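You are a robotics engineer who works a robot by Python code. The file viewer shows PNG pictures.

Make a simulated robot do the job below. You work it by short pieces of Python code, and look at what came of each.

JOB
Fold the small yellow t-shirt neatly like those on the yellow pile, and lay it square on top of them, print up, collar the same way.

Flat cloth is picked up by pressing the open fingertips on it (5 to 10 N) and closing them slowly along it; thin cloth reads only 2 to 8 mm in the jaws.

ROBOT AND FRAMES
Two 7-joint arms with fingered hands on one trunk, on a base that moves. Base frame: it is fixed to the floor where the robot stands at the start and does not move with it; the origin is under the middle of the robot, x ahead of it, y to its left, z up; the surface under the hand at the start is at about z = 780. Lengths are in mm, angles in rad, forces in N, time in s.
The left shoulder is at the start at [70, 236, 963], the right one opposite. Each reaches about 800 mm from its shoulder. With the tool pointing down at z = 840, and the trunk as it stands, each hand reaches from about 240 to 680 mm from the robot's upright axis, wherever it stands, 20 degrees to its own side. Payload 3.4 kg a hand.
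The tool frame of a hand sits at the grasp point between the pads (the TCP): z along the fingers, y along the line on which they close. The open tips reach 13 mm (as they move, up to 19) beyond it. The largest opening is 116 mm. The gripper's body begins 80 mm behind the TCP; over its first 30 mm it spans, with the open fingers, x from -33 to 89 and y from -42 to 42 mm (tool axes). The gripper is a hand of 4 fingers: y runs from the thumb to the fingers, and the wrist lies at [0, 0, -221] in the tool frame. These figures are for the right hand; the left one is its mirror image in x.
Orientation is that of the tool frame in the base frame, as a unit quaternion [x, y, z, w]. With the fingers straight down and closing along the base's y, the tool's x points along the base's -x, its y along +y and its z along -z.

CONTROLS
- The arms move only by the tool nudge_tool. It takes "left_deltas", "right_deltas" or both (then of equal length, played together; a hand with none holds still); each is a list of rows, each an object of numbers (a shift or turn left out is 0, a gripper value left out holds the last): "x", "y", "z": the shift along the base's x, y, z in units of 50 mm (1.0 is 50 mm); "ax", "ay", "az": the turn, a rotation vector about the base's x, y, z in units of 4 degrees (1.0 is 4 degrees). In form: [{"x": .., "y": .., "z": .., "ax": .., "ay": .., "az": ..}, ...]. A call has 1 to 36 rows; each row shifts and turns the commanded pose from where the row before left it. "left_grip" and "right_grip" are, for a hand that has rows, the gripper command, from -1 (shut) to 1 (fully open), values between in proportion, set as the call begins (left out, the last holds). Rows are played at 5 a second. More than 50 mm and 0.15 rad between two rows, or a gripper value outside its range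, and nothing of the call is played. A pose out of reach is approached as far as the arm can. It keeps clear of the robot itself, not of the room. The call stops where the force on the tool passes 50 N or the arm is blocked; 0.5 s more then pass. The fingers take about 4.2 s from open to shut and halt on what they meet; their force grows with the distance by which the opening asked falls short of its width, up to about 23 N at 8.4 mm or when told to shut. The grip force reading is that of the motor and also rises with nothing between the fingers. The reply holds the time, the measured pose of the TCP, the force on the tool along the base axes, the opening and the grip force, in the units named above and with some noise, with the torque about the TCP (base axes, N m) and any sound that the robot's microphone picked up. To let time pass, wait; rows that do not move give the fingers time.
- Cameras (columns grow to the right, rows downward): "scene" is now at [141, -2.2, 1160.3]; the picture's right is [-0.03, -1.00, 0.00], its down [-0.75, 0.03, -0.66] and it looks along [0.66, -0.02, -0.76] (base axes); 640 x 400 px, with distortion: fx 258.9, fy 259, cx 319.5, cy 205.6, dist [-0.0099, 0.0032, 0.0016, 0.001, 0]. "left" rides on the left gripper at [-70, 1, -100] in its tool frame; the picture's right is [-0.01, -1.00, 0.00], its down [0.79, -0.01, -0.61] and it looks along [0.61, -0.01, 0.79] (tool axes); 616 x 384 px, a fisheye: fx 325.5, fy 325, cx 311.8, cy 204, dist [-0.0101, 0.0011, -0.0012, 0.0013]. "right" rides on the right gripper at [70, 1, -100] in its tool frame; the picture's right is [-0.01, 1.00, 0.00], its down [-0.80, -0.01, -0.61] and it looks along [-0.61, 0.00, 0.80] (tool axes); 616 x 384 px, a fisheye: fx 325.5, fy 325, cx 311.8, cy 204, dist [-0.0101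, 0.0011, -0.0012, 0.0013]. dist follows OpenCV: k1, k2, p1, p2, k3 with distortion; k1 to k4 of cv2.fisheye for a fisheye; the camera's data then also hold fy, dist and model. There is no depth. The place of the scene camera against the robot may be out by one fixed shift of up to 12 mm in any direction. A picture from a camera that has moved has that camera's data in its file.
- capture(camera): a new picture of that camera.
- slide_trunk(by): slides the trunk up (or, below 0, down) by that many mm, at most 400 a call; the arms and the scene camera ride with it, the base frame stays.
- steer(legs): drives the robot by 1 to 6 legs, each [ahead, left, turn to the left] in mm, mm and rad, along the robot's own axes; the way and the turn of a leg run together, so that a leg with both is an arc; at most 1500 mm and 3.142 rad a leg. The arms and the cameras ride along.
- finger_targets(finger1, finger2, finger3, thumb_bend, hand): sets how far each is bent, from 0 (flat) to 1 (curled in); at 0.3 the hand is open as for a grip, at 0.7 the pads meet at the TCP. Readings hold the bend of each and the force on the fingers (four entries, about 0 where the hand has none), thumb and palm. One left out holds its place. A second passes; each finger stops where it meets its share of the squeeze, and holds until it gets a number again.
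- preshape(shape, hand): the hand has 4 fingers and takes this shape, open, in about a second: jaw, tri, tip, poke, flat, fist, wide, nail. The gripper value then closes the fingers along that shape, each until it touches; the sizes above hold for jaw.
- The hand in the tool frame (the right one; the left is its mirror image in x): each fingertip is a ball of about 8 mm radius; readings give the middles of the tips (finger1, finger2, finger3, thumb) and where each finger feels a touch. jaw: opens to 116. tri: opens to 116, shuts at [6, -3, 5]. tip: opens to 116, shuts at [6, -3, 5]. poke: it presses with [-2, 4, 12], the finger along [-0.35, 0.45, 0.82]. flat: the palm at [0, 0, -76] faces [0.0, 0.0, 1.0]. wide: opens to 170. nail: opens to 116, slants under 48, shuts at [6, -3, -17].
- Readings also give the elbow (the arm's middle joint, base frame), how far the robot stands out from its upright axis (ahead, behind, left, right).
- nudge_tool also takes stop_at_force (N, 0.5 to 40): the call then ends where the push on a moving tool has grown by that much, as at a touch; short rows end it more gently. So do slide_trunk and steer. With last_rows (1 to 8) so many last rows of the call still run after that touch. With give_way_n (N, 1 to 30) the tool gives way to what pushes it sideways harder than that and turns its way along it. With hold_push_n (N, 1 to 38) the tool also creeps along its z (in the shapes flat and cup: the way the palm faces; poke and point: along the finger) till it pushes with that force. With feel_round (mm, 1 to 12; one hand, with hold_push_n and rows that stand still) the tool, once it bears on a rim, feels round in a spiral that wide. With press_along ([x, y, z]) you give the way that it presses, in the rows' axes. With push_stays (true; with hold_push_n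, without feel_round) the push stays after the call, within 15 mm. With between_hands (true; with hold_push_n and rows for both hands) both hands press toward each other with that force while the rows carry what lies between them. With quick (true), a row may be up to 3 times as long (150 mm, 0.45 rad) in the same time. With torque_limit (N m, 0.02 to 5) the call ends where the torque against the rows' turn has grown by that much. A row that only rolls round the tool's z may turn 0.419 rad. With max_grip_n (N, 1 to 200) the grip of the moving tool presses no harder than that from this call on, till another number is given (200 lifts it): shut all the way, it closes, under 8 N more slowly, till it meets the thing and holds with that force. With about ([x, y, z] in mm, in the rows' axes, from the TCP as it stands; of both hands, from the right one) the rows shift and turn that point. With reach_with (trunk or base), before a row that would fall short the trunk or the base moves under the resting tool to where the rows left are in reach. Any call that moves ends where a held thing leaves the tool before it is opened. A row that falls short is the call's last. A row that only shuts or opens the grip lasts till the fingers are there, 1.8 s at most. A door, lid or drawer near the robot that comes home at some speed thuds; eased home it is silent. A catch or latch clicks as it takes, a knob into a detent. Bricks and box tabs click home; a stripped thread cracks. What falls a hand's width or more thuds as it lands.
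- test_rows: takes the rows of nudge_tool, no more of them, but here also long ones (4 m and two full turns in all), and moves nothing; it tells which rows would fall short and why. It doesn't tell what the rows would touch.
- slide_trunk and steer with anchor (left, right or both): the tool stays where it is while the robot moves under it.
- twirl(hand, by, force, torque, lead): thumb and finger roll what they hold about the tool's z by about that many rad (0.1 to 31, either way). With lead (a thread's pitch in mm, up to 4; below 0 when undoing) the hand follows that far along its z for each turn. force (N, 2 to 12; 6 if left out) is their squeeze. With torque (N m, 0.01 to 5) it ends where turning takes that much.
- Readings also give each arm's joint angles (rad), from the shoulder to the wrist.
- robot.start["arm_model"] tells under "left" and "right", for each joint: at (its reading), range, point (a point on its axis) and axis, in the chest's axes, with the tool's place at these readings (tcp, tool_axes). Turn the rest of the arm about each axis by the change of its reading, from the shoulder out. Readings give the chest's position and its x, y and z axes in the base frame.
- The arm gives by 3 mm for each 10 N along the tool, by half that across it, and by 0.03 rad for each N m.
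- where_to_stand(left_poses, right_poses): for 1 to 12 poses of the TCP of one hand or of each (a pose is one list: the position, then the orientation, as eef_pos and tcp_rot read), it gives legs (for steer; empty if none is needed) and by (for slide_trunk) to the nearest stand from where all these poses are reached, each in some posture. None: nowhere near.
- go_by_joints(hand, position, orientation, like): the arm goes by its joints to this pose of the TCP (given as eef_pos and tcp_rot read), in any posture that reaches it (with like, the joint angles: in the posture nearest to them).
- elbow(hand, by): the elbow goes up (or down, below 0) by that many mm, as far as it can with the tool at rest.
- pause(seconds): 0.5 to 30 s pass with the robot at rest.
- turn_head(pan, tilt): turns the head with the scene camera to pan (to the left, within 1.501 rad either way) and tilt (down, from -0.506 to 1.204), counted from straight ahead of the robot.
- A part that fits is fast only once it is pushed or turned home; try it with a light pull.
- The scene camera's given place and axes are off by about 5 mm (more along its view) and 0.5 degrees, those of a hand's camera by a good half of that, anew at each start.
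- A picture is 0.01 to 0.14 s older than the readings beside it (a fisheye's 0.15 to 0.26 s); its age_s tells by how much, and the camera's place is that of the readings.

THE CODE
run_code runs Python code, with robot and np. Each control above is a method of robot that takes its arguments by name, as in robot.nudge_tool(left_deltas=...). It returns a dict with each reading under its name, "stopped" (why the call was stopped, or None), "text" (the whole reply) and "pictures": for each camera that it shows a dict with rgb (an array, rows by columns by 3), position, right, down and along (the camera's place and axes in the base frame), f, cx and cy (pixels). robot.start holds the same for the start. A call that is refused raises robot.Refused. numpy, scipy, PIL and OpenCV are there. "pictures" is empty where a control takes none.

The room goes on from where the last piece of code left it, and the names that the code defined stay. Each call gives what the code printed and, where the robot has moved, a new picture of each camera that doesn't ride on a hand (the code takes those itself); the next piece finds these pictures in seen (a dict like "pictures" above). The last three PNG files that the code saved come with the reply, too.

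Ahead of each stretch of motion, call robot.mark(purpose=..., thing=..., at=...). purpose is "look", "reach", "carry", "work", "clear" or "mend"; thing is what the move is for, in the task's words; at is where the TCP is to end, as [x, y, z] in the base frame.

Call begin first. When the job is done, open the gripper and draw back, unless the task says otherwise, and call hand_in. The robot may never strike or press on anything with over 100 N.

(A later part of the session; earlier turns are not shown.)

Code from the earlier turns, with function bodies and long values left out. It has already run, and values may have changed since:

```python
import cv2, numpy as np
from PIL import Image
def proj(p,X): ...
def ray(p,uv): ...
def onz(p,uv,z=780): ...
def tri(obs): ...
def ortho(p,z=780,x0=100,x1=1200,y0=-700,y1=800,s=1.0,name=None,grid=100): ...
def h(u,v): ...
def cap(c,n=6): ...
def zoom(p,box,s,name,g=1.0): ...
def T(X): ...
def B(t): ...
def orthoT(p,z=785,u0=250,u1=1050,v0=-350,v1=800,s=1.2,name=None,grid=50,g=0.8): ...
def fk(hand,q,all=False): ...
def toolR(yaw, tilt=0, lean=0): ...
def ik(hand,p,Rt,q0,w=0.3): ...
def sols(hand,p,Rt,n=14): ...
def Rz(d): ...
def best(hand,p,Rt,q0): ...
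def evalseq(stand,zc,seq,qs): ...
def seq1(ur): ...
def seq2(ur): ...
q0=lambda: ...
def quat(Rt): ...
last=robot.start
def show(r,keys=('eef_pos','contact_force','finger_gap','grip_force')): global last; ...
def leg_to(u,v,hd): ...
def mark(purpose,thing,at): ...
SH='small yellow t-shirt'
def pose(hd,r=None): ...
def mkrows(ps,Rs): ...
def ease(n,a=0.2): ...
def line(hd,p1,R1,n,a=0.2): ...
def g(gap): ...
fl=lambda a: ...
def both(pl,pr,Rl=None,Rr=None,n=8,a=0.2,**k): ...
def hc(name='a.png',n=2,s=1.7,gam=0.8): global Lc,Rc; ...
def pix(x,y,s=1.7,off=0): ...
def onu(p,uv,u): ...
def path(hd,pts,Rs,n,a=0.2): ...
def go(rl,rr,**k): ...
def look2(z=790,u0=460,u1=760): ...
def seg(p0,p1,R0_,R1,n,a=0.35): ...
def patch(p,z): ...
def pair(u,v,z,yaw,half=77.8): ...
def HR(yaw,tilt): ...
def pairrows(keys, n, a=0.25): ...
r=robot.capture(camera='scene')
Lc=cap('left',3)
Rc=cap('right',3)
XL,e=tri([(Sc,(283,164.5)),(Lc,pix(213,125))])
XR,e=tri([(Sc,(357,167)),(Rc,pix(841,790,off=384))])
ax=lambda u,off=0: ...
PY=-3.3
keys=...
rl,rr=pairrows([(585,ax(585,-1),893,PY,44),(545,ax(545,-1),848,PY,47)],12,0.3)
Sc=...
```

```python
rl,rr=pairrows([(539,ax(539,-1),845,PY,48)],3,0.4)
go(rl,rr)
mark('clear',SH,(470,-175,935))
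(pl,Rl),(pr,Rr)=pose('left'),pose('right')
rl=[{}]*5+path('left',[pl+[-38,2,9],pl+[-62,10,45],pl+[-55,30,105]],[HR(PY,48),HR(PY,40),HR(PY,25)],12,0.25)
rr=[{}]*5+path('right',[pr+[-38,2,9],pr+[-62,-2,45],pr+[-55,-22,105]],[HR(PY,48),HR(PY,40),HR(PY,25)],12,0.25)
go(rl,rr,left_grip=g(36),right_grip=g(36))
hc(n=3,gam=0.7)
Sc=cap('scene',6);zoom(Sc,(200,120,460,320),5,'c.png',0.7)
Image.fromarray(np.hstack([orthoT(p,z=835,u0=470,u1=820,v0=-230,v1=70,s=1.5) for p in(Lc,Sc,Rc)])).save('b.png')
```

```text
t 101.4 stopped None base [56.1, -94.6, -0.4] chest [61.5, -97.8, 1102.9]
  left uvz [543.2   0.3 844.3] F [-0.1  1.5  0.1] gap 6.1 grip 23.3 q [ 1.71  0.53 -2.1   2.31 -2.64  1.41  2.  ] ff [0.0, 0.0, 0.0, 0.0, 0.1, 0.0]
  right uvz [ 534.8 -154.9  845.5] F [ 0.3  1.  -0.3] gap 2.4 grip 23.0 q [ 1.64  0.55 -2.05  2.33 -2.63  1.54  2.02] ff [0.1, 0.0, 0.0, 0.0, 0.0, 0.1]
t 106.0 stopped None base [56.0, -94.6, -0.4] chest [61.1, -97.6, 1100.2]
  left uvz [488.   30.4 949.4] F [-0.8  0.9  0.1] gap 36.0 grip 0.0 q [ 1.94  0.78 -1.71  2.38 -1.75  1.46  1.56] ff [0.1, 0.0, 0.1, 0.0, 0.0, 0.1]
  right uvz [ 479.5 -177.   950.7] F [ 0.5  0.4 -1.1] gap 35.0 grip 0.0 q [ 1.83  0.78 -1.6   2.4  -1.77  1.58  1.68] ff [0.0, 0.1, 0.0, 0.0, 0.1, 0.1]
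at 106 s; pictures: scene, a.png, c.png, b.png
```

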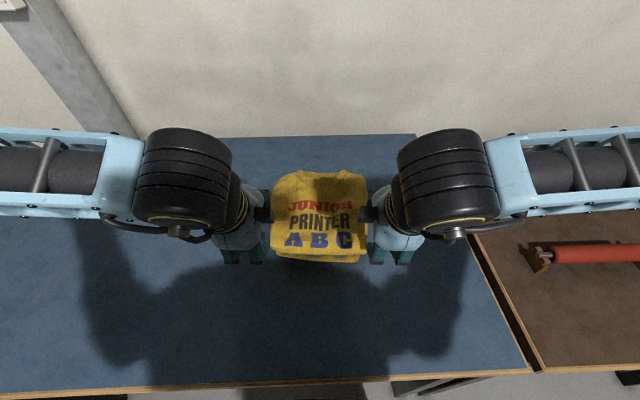

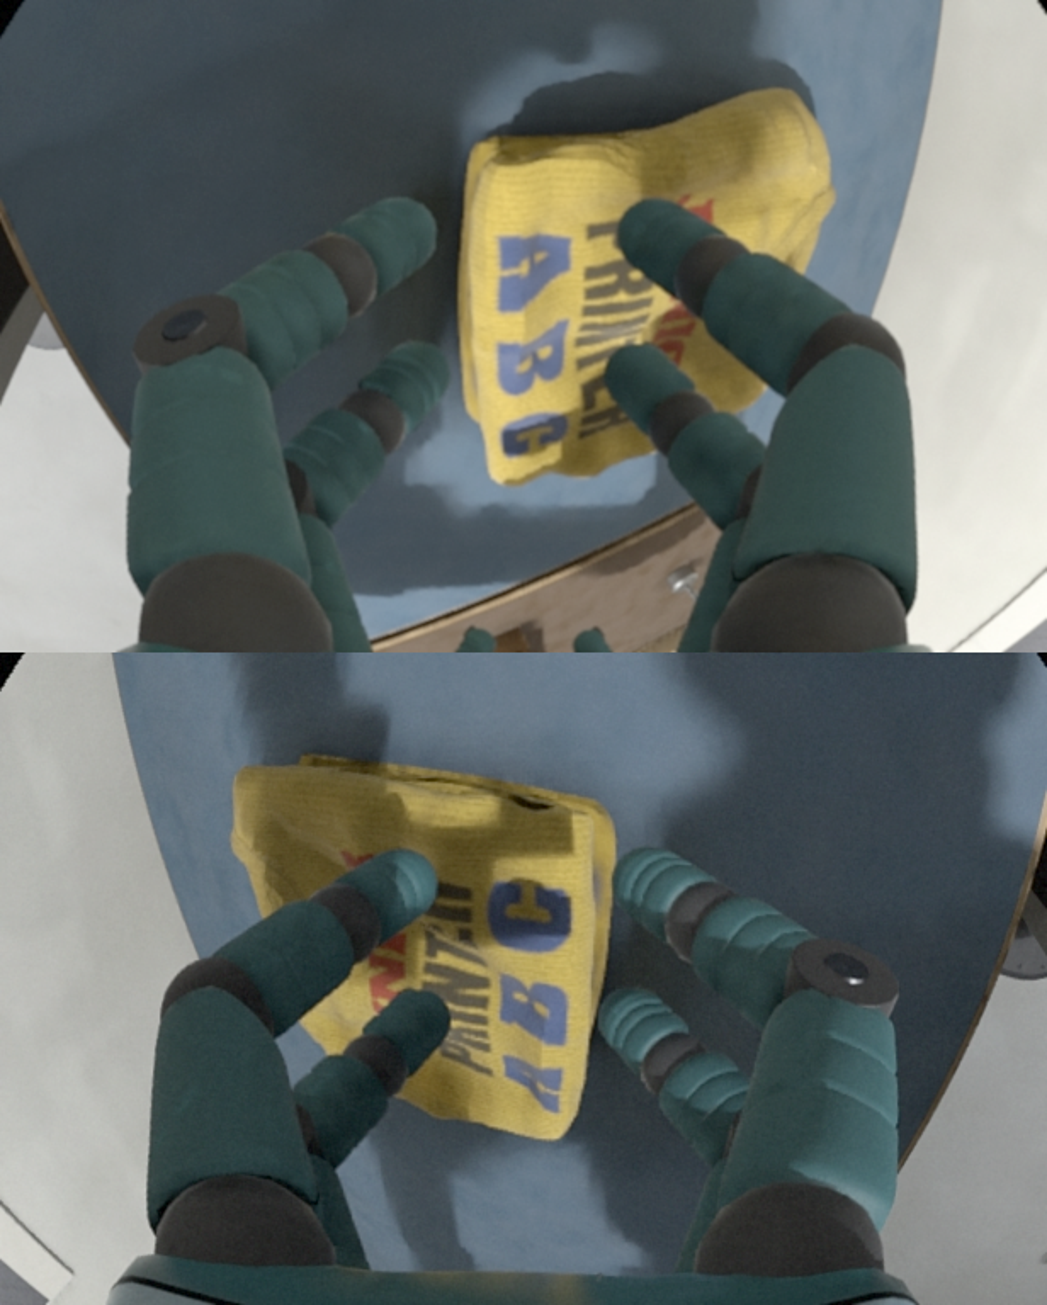

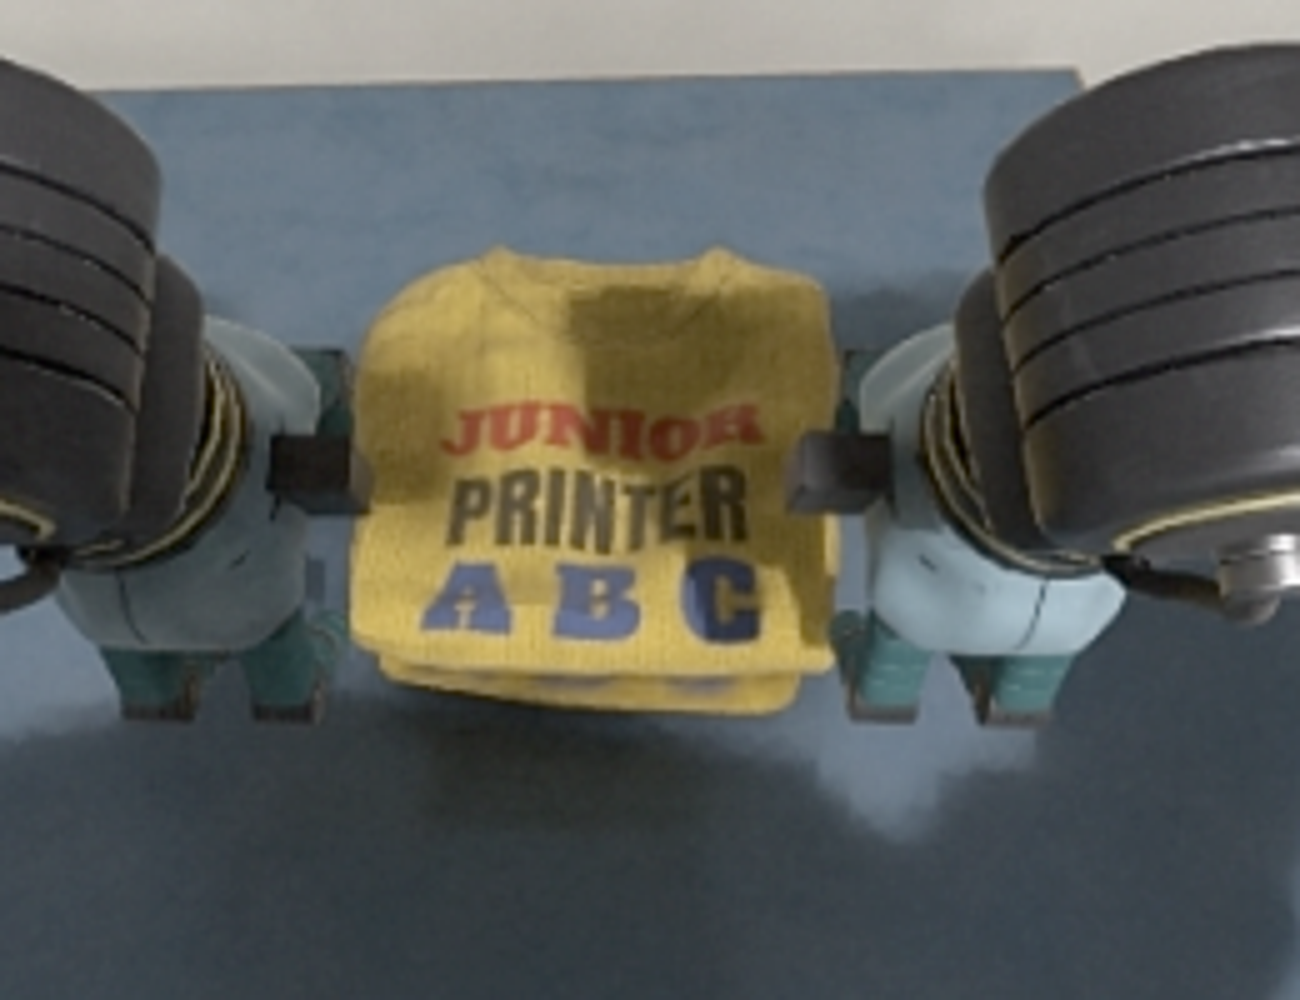

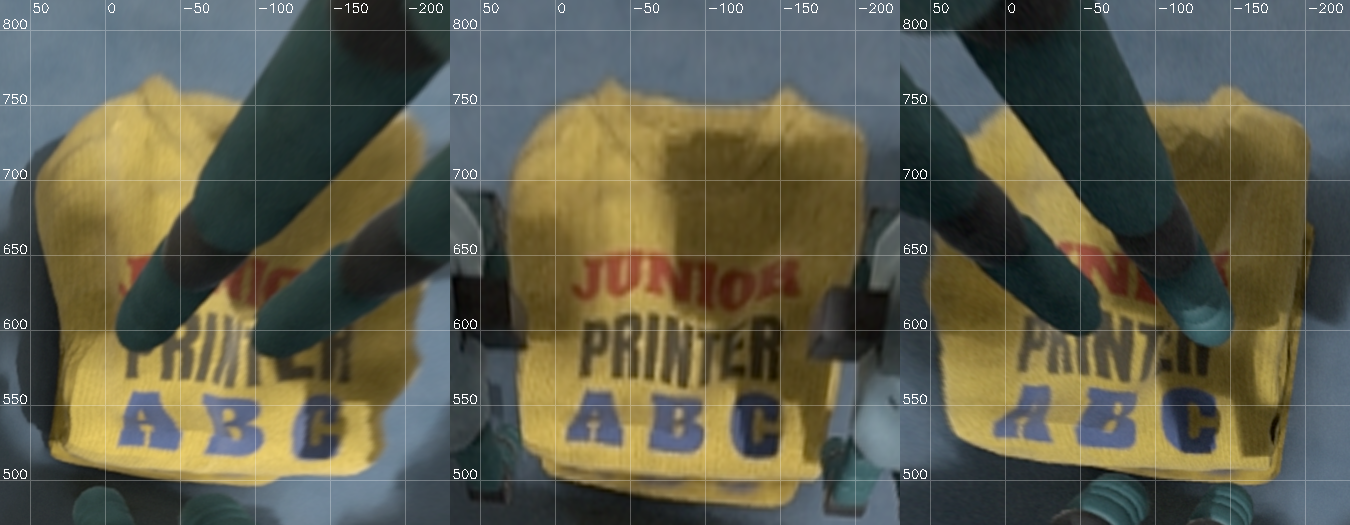

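```python
S5,L5,R5=cap('scene',10),cap('left',8),cap('right',8)
print(T(S5['position']),T(L5['position']),T(R5['position']))
def inv_o(p,px,py,k,z=835): # pixel in the last ortho strip -> image pixel
    return proj(p,B(np.array([820-py/1.5,70-(px-450*k)/1.5,z])))[0]
for n,obs in [('neckL',[(L5,158,76,0),(S5,610,78,1)]),('neckR',[(S5,788,88,1),(R5,1228,87,2)]),('A foot',[(L5,118,446,0),(S5,565,440,1),(R5,993,437,2)]),('B foot',[(L5,204,453,0),(S5,649,450,1),(R5,1072,445,2)]),('J',[(L5,130,257,0),(S5,583,254,1)]),('T foot',[(L5,273,388,0),(S5,710,388,1),(R5,1122,383,2)])]:
    X,e=tri([(p,inv_o(p,x,y,k)) for p,x,y,k in obs]); print(n,T(X).round(),np.round(e,1))
zoom(L5,(250,20,520,310),4,'a.png',0.65)
zoom(R5,(110,30,390,310),4,'b.png',0.6)
Image.fromarray(np.vstack([np.hstack([orthoT(p,z=z,u0=480,u1=800,v0=-230,v1=70,s=1.5) for p in(L5,S5,R5)]) for z in(820,845)])).save('c.png')
```

```text
[ 232.44  -70.41 1297.3 ] [ 448.53  103.52 1039.7 ] [ 432.81 -243.18 1040.1 ]
neckL [771. -36. 833.] [0.6 0.6]
neckR [ 749. -153.  844.] [1.2 1.2]
A foot [522.  -6. 844.] [2.5 2.1 2.8]
B foot [515. -60. 846.] [2.3 3.8 3.7]
J [652. -18. 832.] [0.7 0.7]
T foot [551. -97. 853.] [3.  5.4 3.8]
at 106 s; pictures: a.png, b.png, c.png
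```

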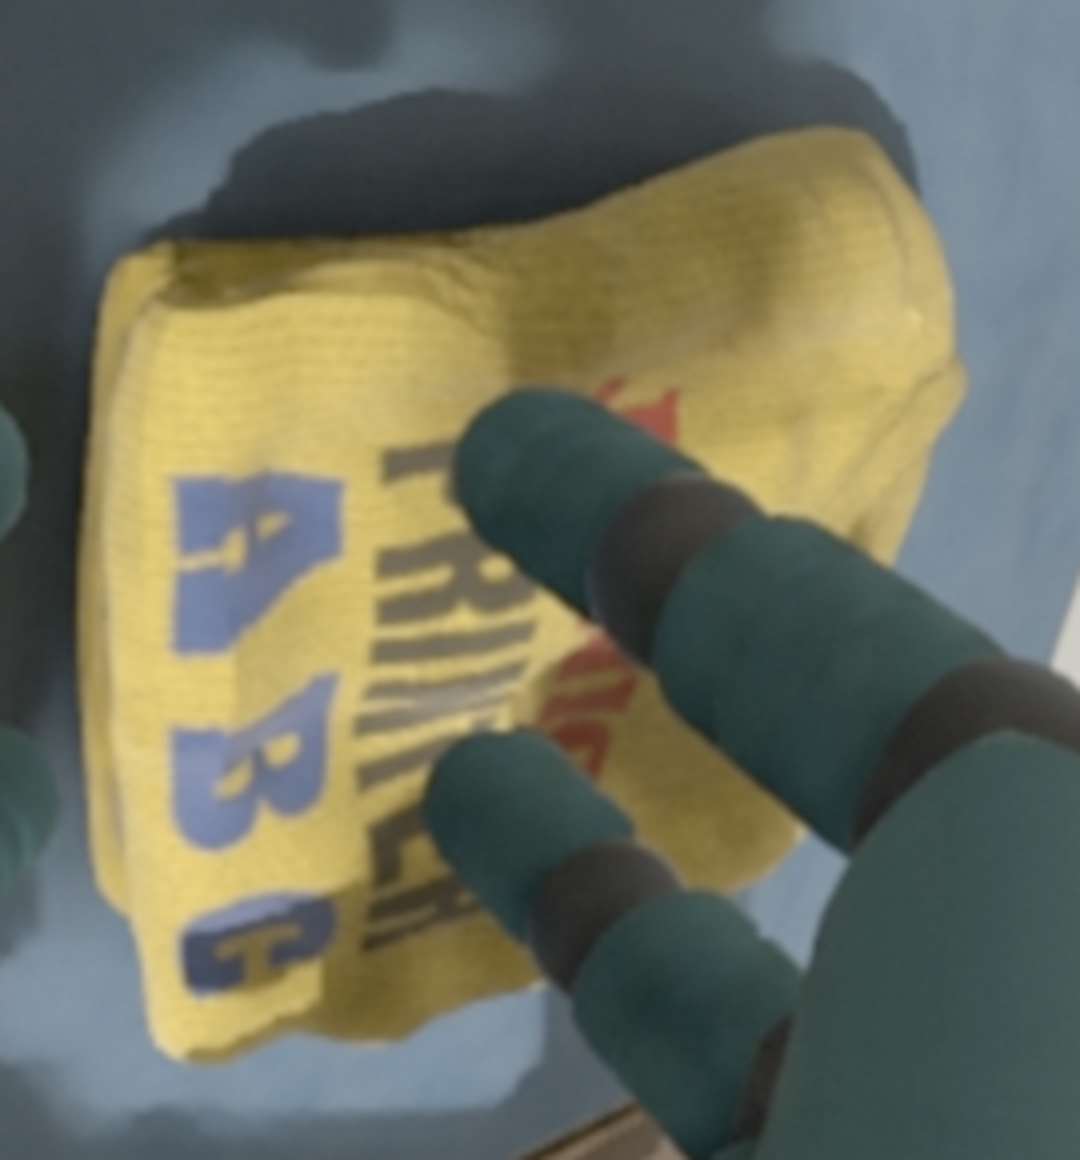

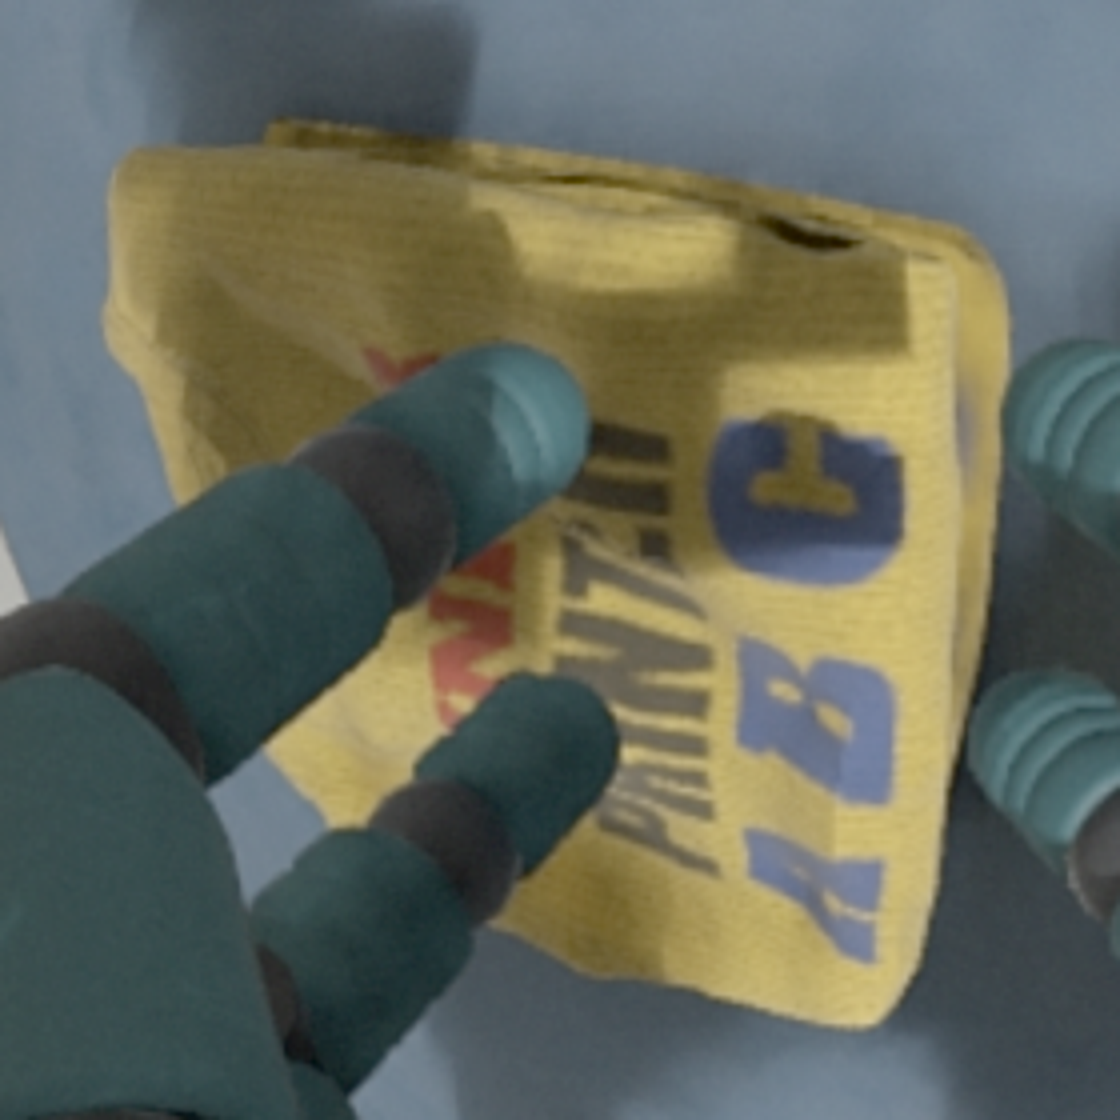

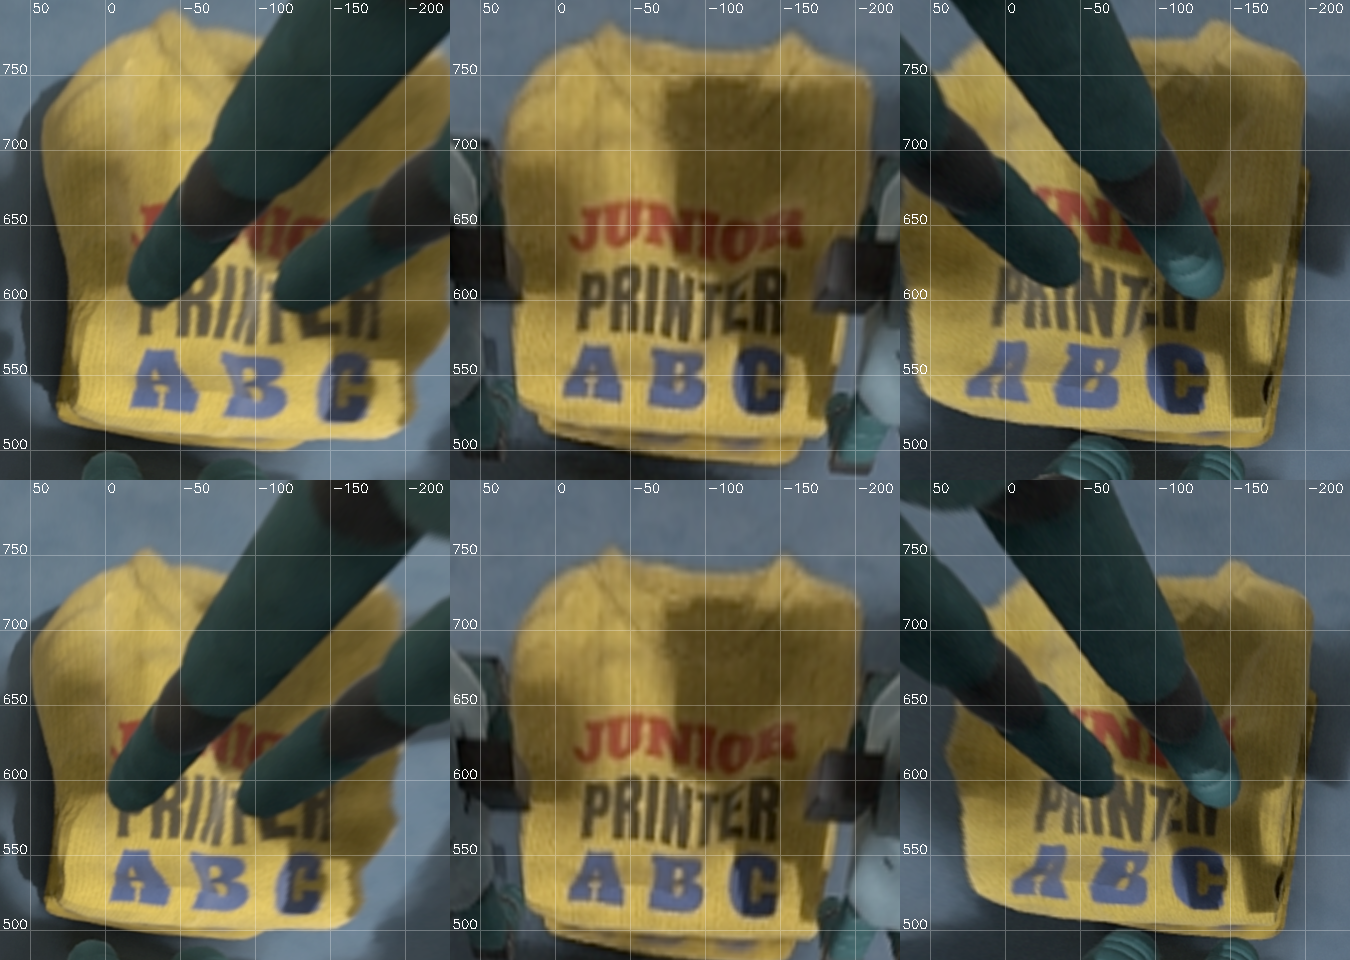

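```python
mark('reach',SH,(700,80,803))
rl=path('left',[(610,75,925),(690,86,860),(700,80,803)],[HR(-2,10),HR(-2,0),HR(-2,0)],14,0.25)
rr=path('right',[(610,-232,930),(695,-252,880),(703,-246,836)],[HR(-5,10),HR(-5,0),HR(-5,0)],14,0.25)
if go(rl,rr):
    hc(n=4,gam=0.65)
    Sc=cap('scene',6);zoom(Sc,(220,130,420,280),6,'c.png',0.7)
```

```text
t 109.6 stopped None base [56.0, -94.6, -0.4] chest [62.7, -98.4, 1103.1]
  left uvz [700.7  79.7 802.5] F [0.4 0.4 0.6] gap 36.0 grip 0.1 q [ 1.51  0.29 -1.77  0.87 -1.48  1.38  0.55] ff [0.0, 0.0, 0.1, 0.0, 0.0, 0.0]
  right uvz [ 703.4 -246.   835. ] F [0.7 0.3 0.1] gap 35.0 grip 0.1 q [ 1.53  0.36 -1.67  0.9  -1.53  1.47  0.62] ff [0.0, 0.0, 0.0, 0.0, 0.0, 0.0]
at 110 s; pictures: scene, a.png, c.png
```

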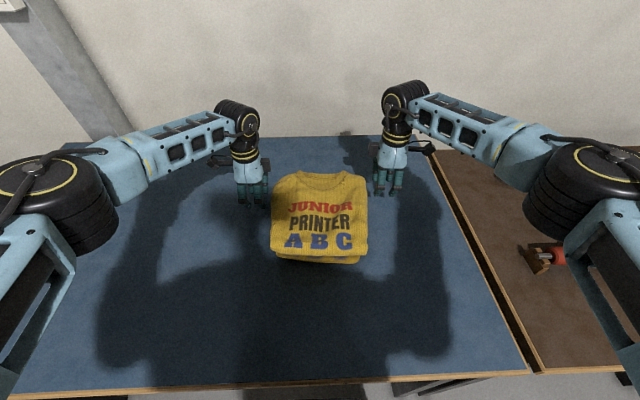

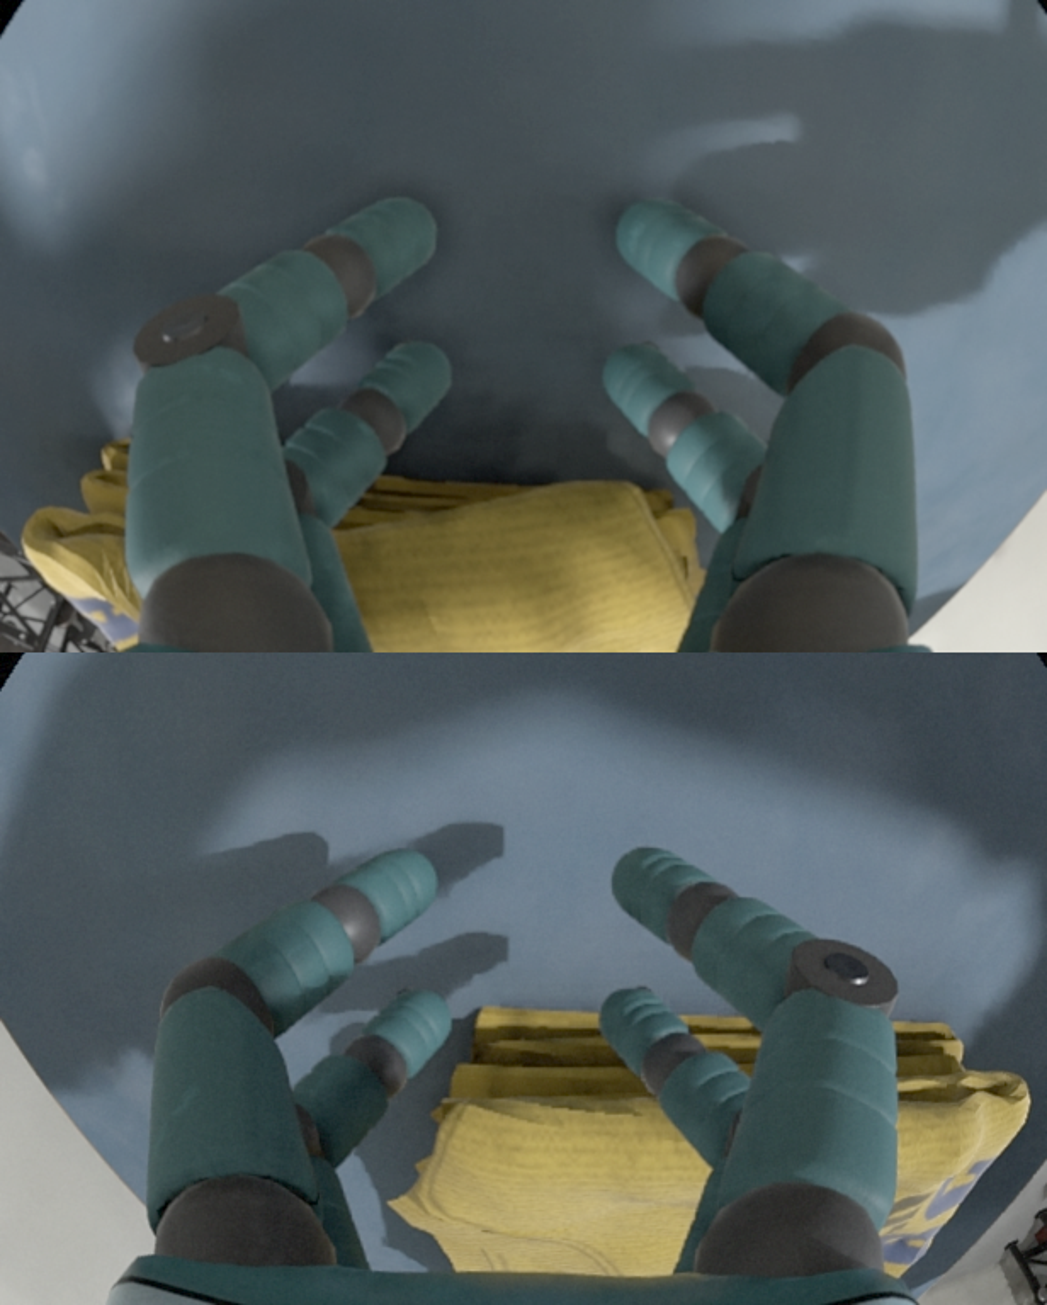

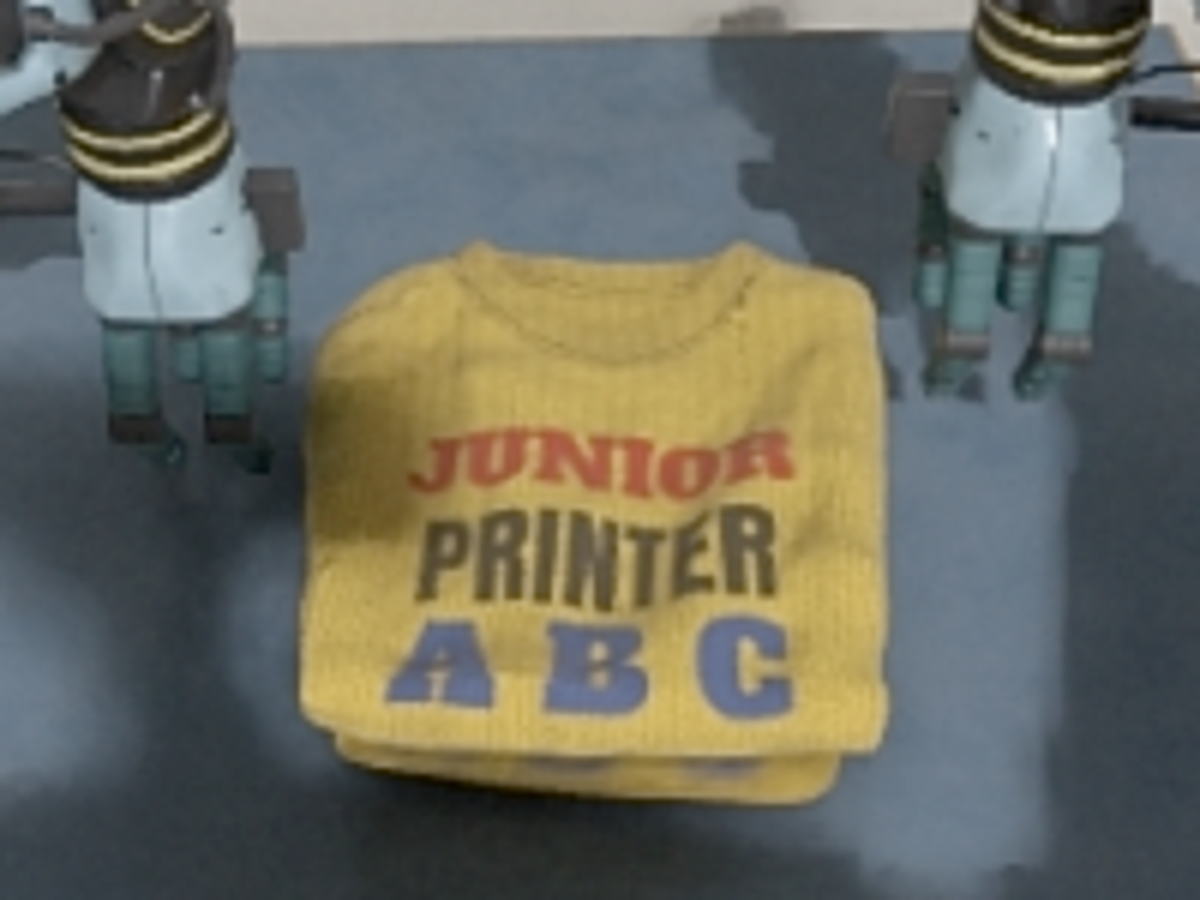

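```python
L6,R6,S6=Lc,Rc,Sc
X,e=tri([(L6,pix(632,484)),(L5,(250+852/4,20+133/4))]);print('left corner',T(X),e)
X,e=tri([(R6,pix(447,1105,off=384)),(R5,(110+128/4,30+155/4))]);print('right corner',T(X),e)
X,e=tri([(R6,pix(388,1203,off=384)),(R5,(110+105/4,30+330/4))]);print('right neck',T(X),e)
for n,p,uv in[('L pile foot',L6,pix(400,478)),('R pile foot',R6,pix(482,1008,off=384))]: print(n,T(onz(p,uv,783))[0])
zoom(L6,(170,250,450,384),4.6,'a.png',0.5);zoom(R6,(200,180,480,384),4.6,'b.png',0.7)
```

```text
left corner [724.58  38.75 814.58] [np.float64(0.24383682648685015), np.float64(0.24383682648663182)]
right corner [ 731.86 -200.75  831.35] [np.float64(0.5091623140958011), np.float64(0.5091623140960294)]
right neck [ 764.85 -148.96  831.64] [np.float64(0.6415275279070051), np.float64(0.641527527907053)]
L pile foot [652.4    2.99 783.  ]
R pile foot [ 725.11 -197.54  783.  ]
at 110 s; pictures: a.png, b.png
```

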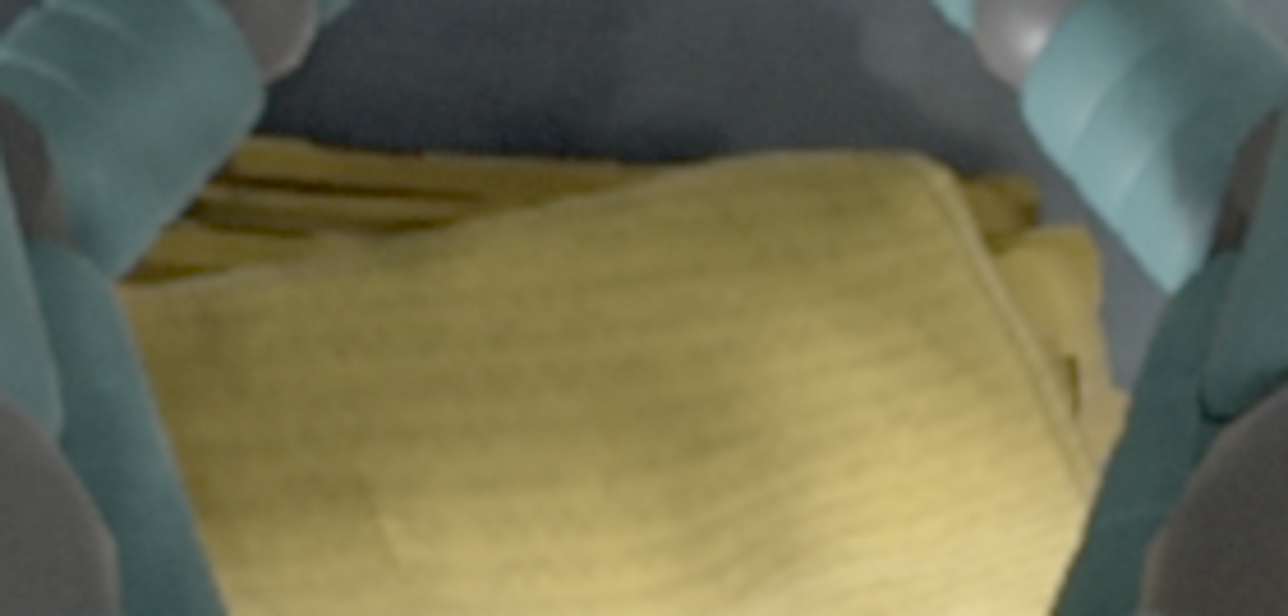

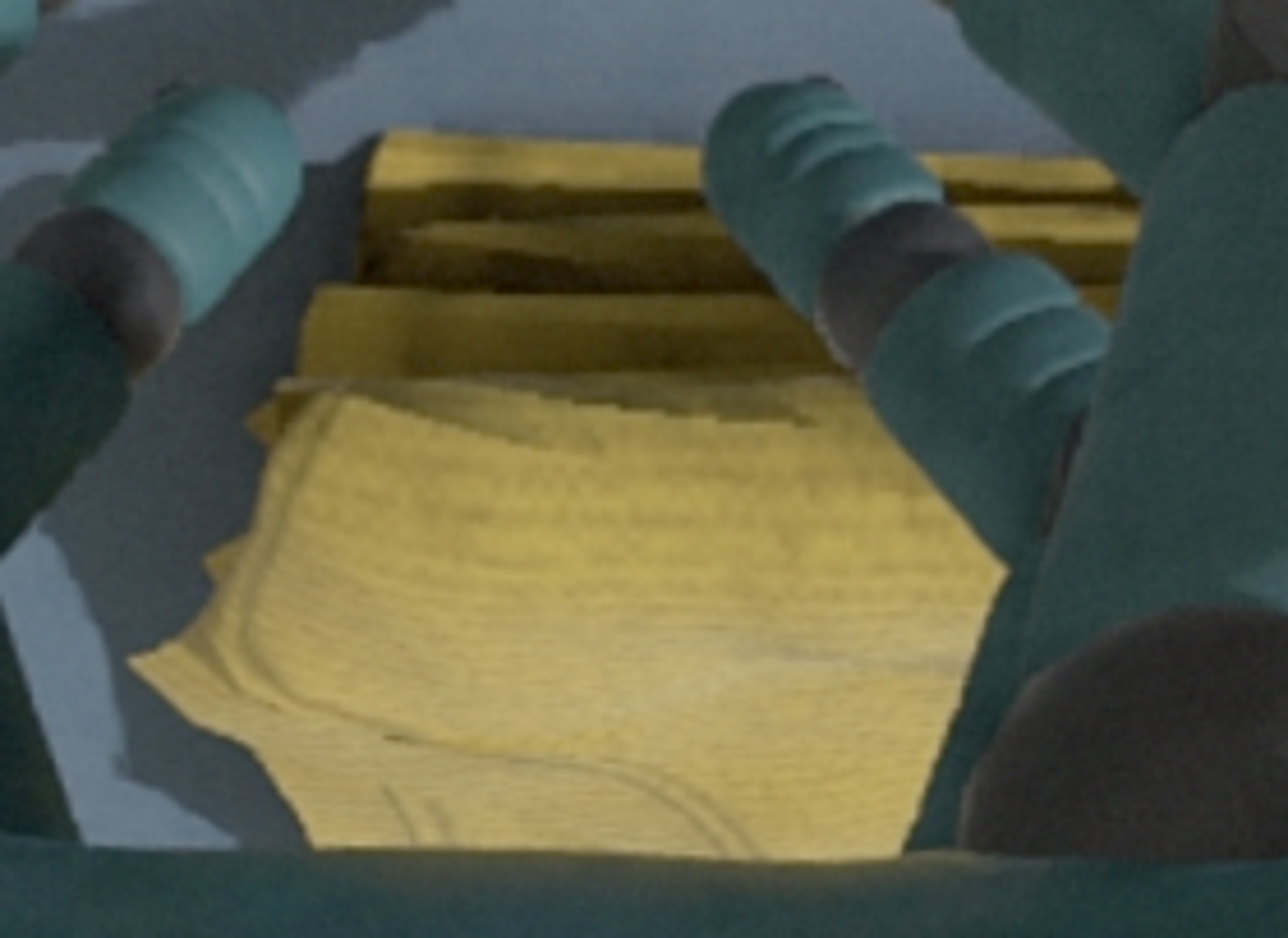

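```python
mark('work',SH,(690,26,838))
rl=path('left',[(691,66,810),(690,47,821),(690,34,835),(690,25,838)],HR(-2,0),13,0.25)
rr=path('right',[(703,-228,835),(703,-213,836)],HR(-5,0),13,0.25)
if go(rl,rr,left_grip=g(26),right_grip=g(35)):
    hc(n=4,gam=0.65)
    Sc=cap('scene',6);zoom(Sc,(220,130,420,280),6,'c.png',0.7)
```

```text
t 112.8 stopped None base [56.0, -94.6, -0.4] chest [62.6, -98.4, 1103.1]
  left uvz [689.8  24.5 838.4] F [-0.3  0.8  0.3] gap 26.5 grip 0.0 q [ 1.57  0.2  -1.74  0.9  -1.47  1.44  0.66] ff [0.0, 0.0, 0.0, 0.0, 0.1, 0.1]
  right uvz [ 703.1 -213.3  836.7] F [-0.1  0.2 -0.6] gap 34.7 grip 0.0 q [ 1.53  0.28 -1.66  0.87 -1.54  1.46  0.67] ff [0.1, 0.0, 0.0, 0.0, 0.0, 0.0]
at 113 s; pictures: scene, a.png, c.png
```

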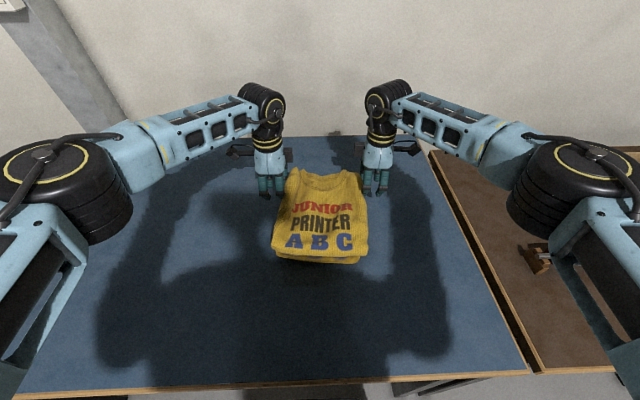

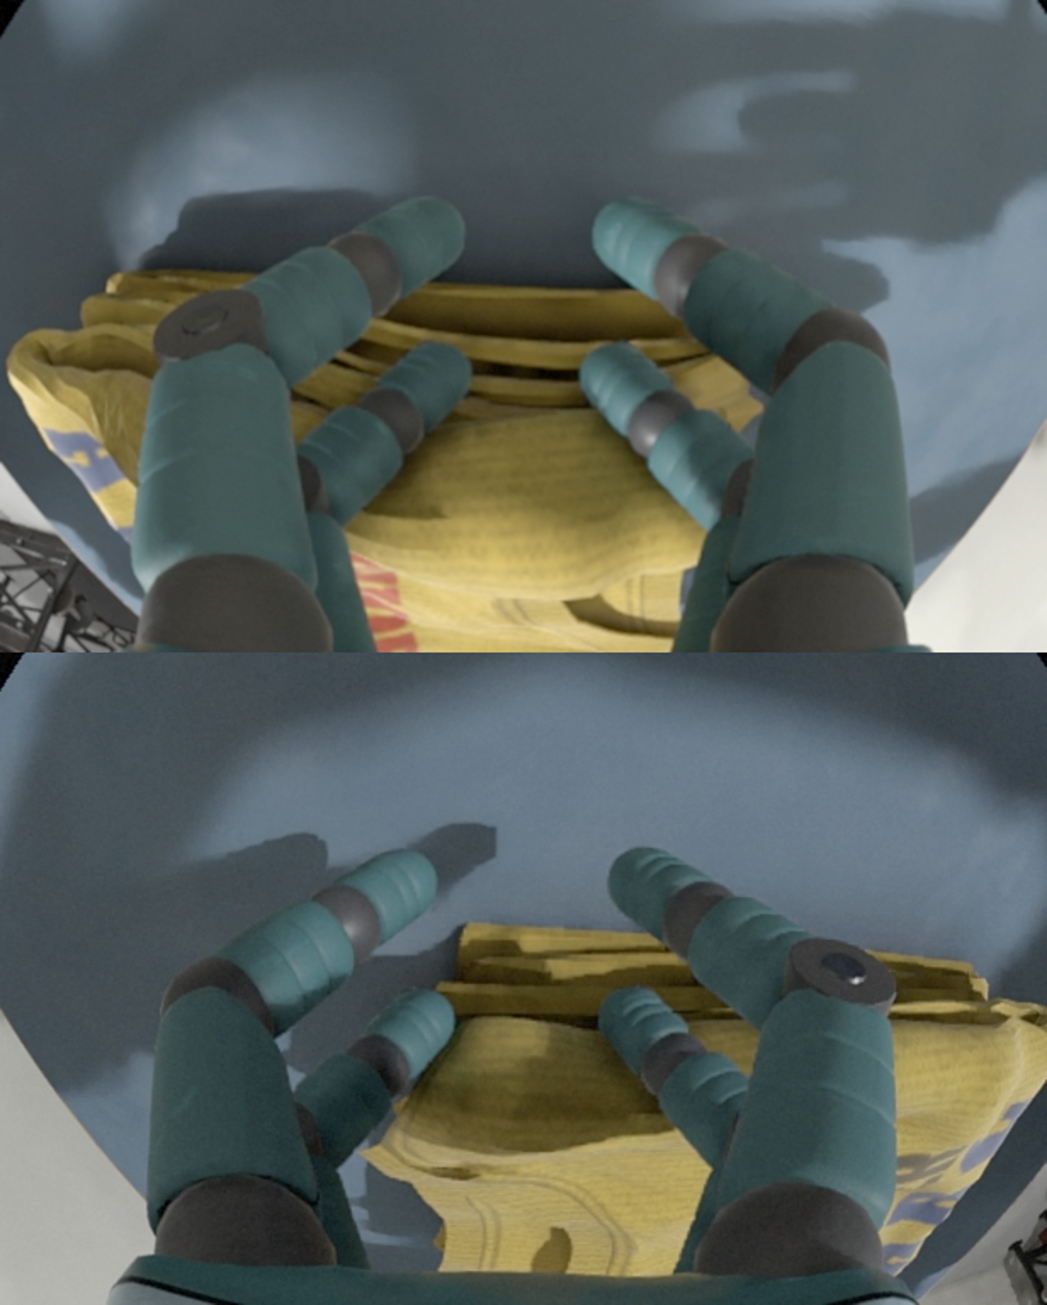

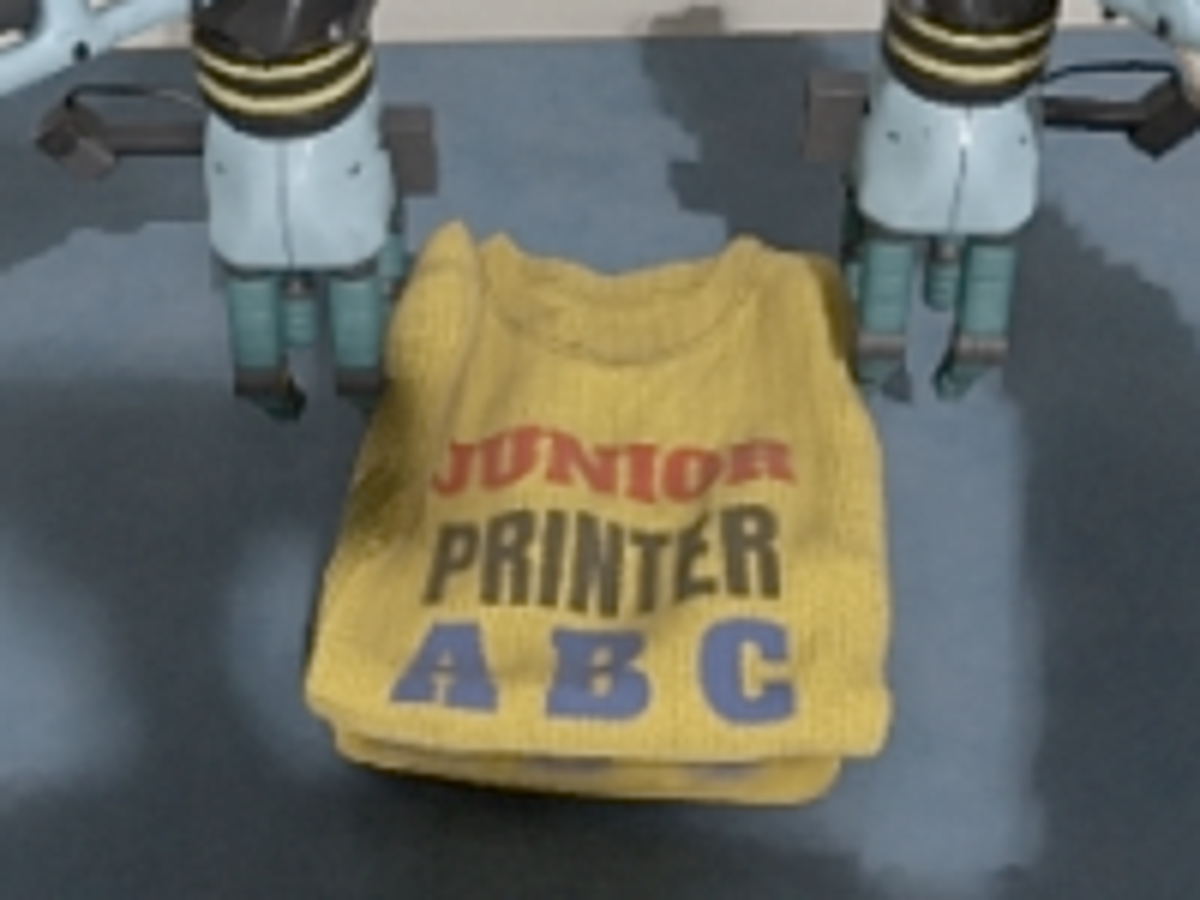

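```python
mark('clear',SH,(685,66,895))
rl=path('left',[(690,50,841),(688,66,860),(685,66,895)],HR(-2,0),9,0.3)
rr=path('right',[(703,-232,839),(700,-242,860),(697,-242,895)],HR(-5,0),9,0.3)
if go(rl,rr):
    hc(n=4,gam=0.65)
    Sc=cap('scene',6);zoom(Sc,(220,130,420,280),6,'c.png',0.7)
    Image.fromarray(np.hstack([orthoT(p,z=830,u0=470,u1=820,v0=-230,v1=70,s=1.5) for p in(Lc,Sc,Rc)])).save('b.png')
```

```text
t 115.4 stopped None base [56.0, -94.6, -0.4] chest [62.5, -98.4, 1103.1]
  left uvz [684.8  65.9 894.6] F [-0.7  0.3  0.4] gap 26.9 grip 0.1 q [ 1.67  0.36 -1.71  1.06 -1.44  1.52  0.66] ff [0.0, 0.0, 0.1, 0.0, 0.0, 0.0]
  right uvz [ 697.4 -242.1  894.6] F [ 0.1  0.2 -0.3] gap 34.7 grip 0.0 q [ 1.63  0.39 -1.63  0.98 -1.51  1.56  0.67] ff [0.0, 0.0, 0.0, 0.1, 0.1, 0.1]
at 115 s; pictures: scene, a.png, c.png, b.png
```

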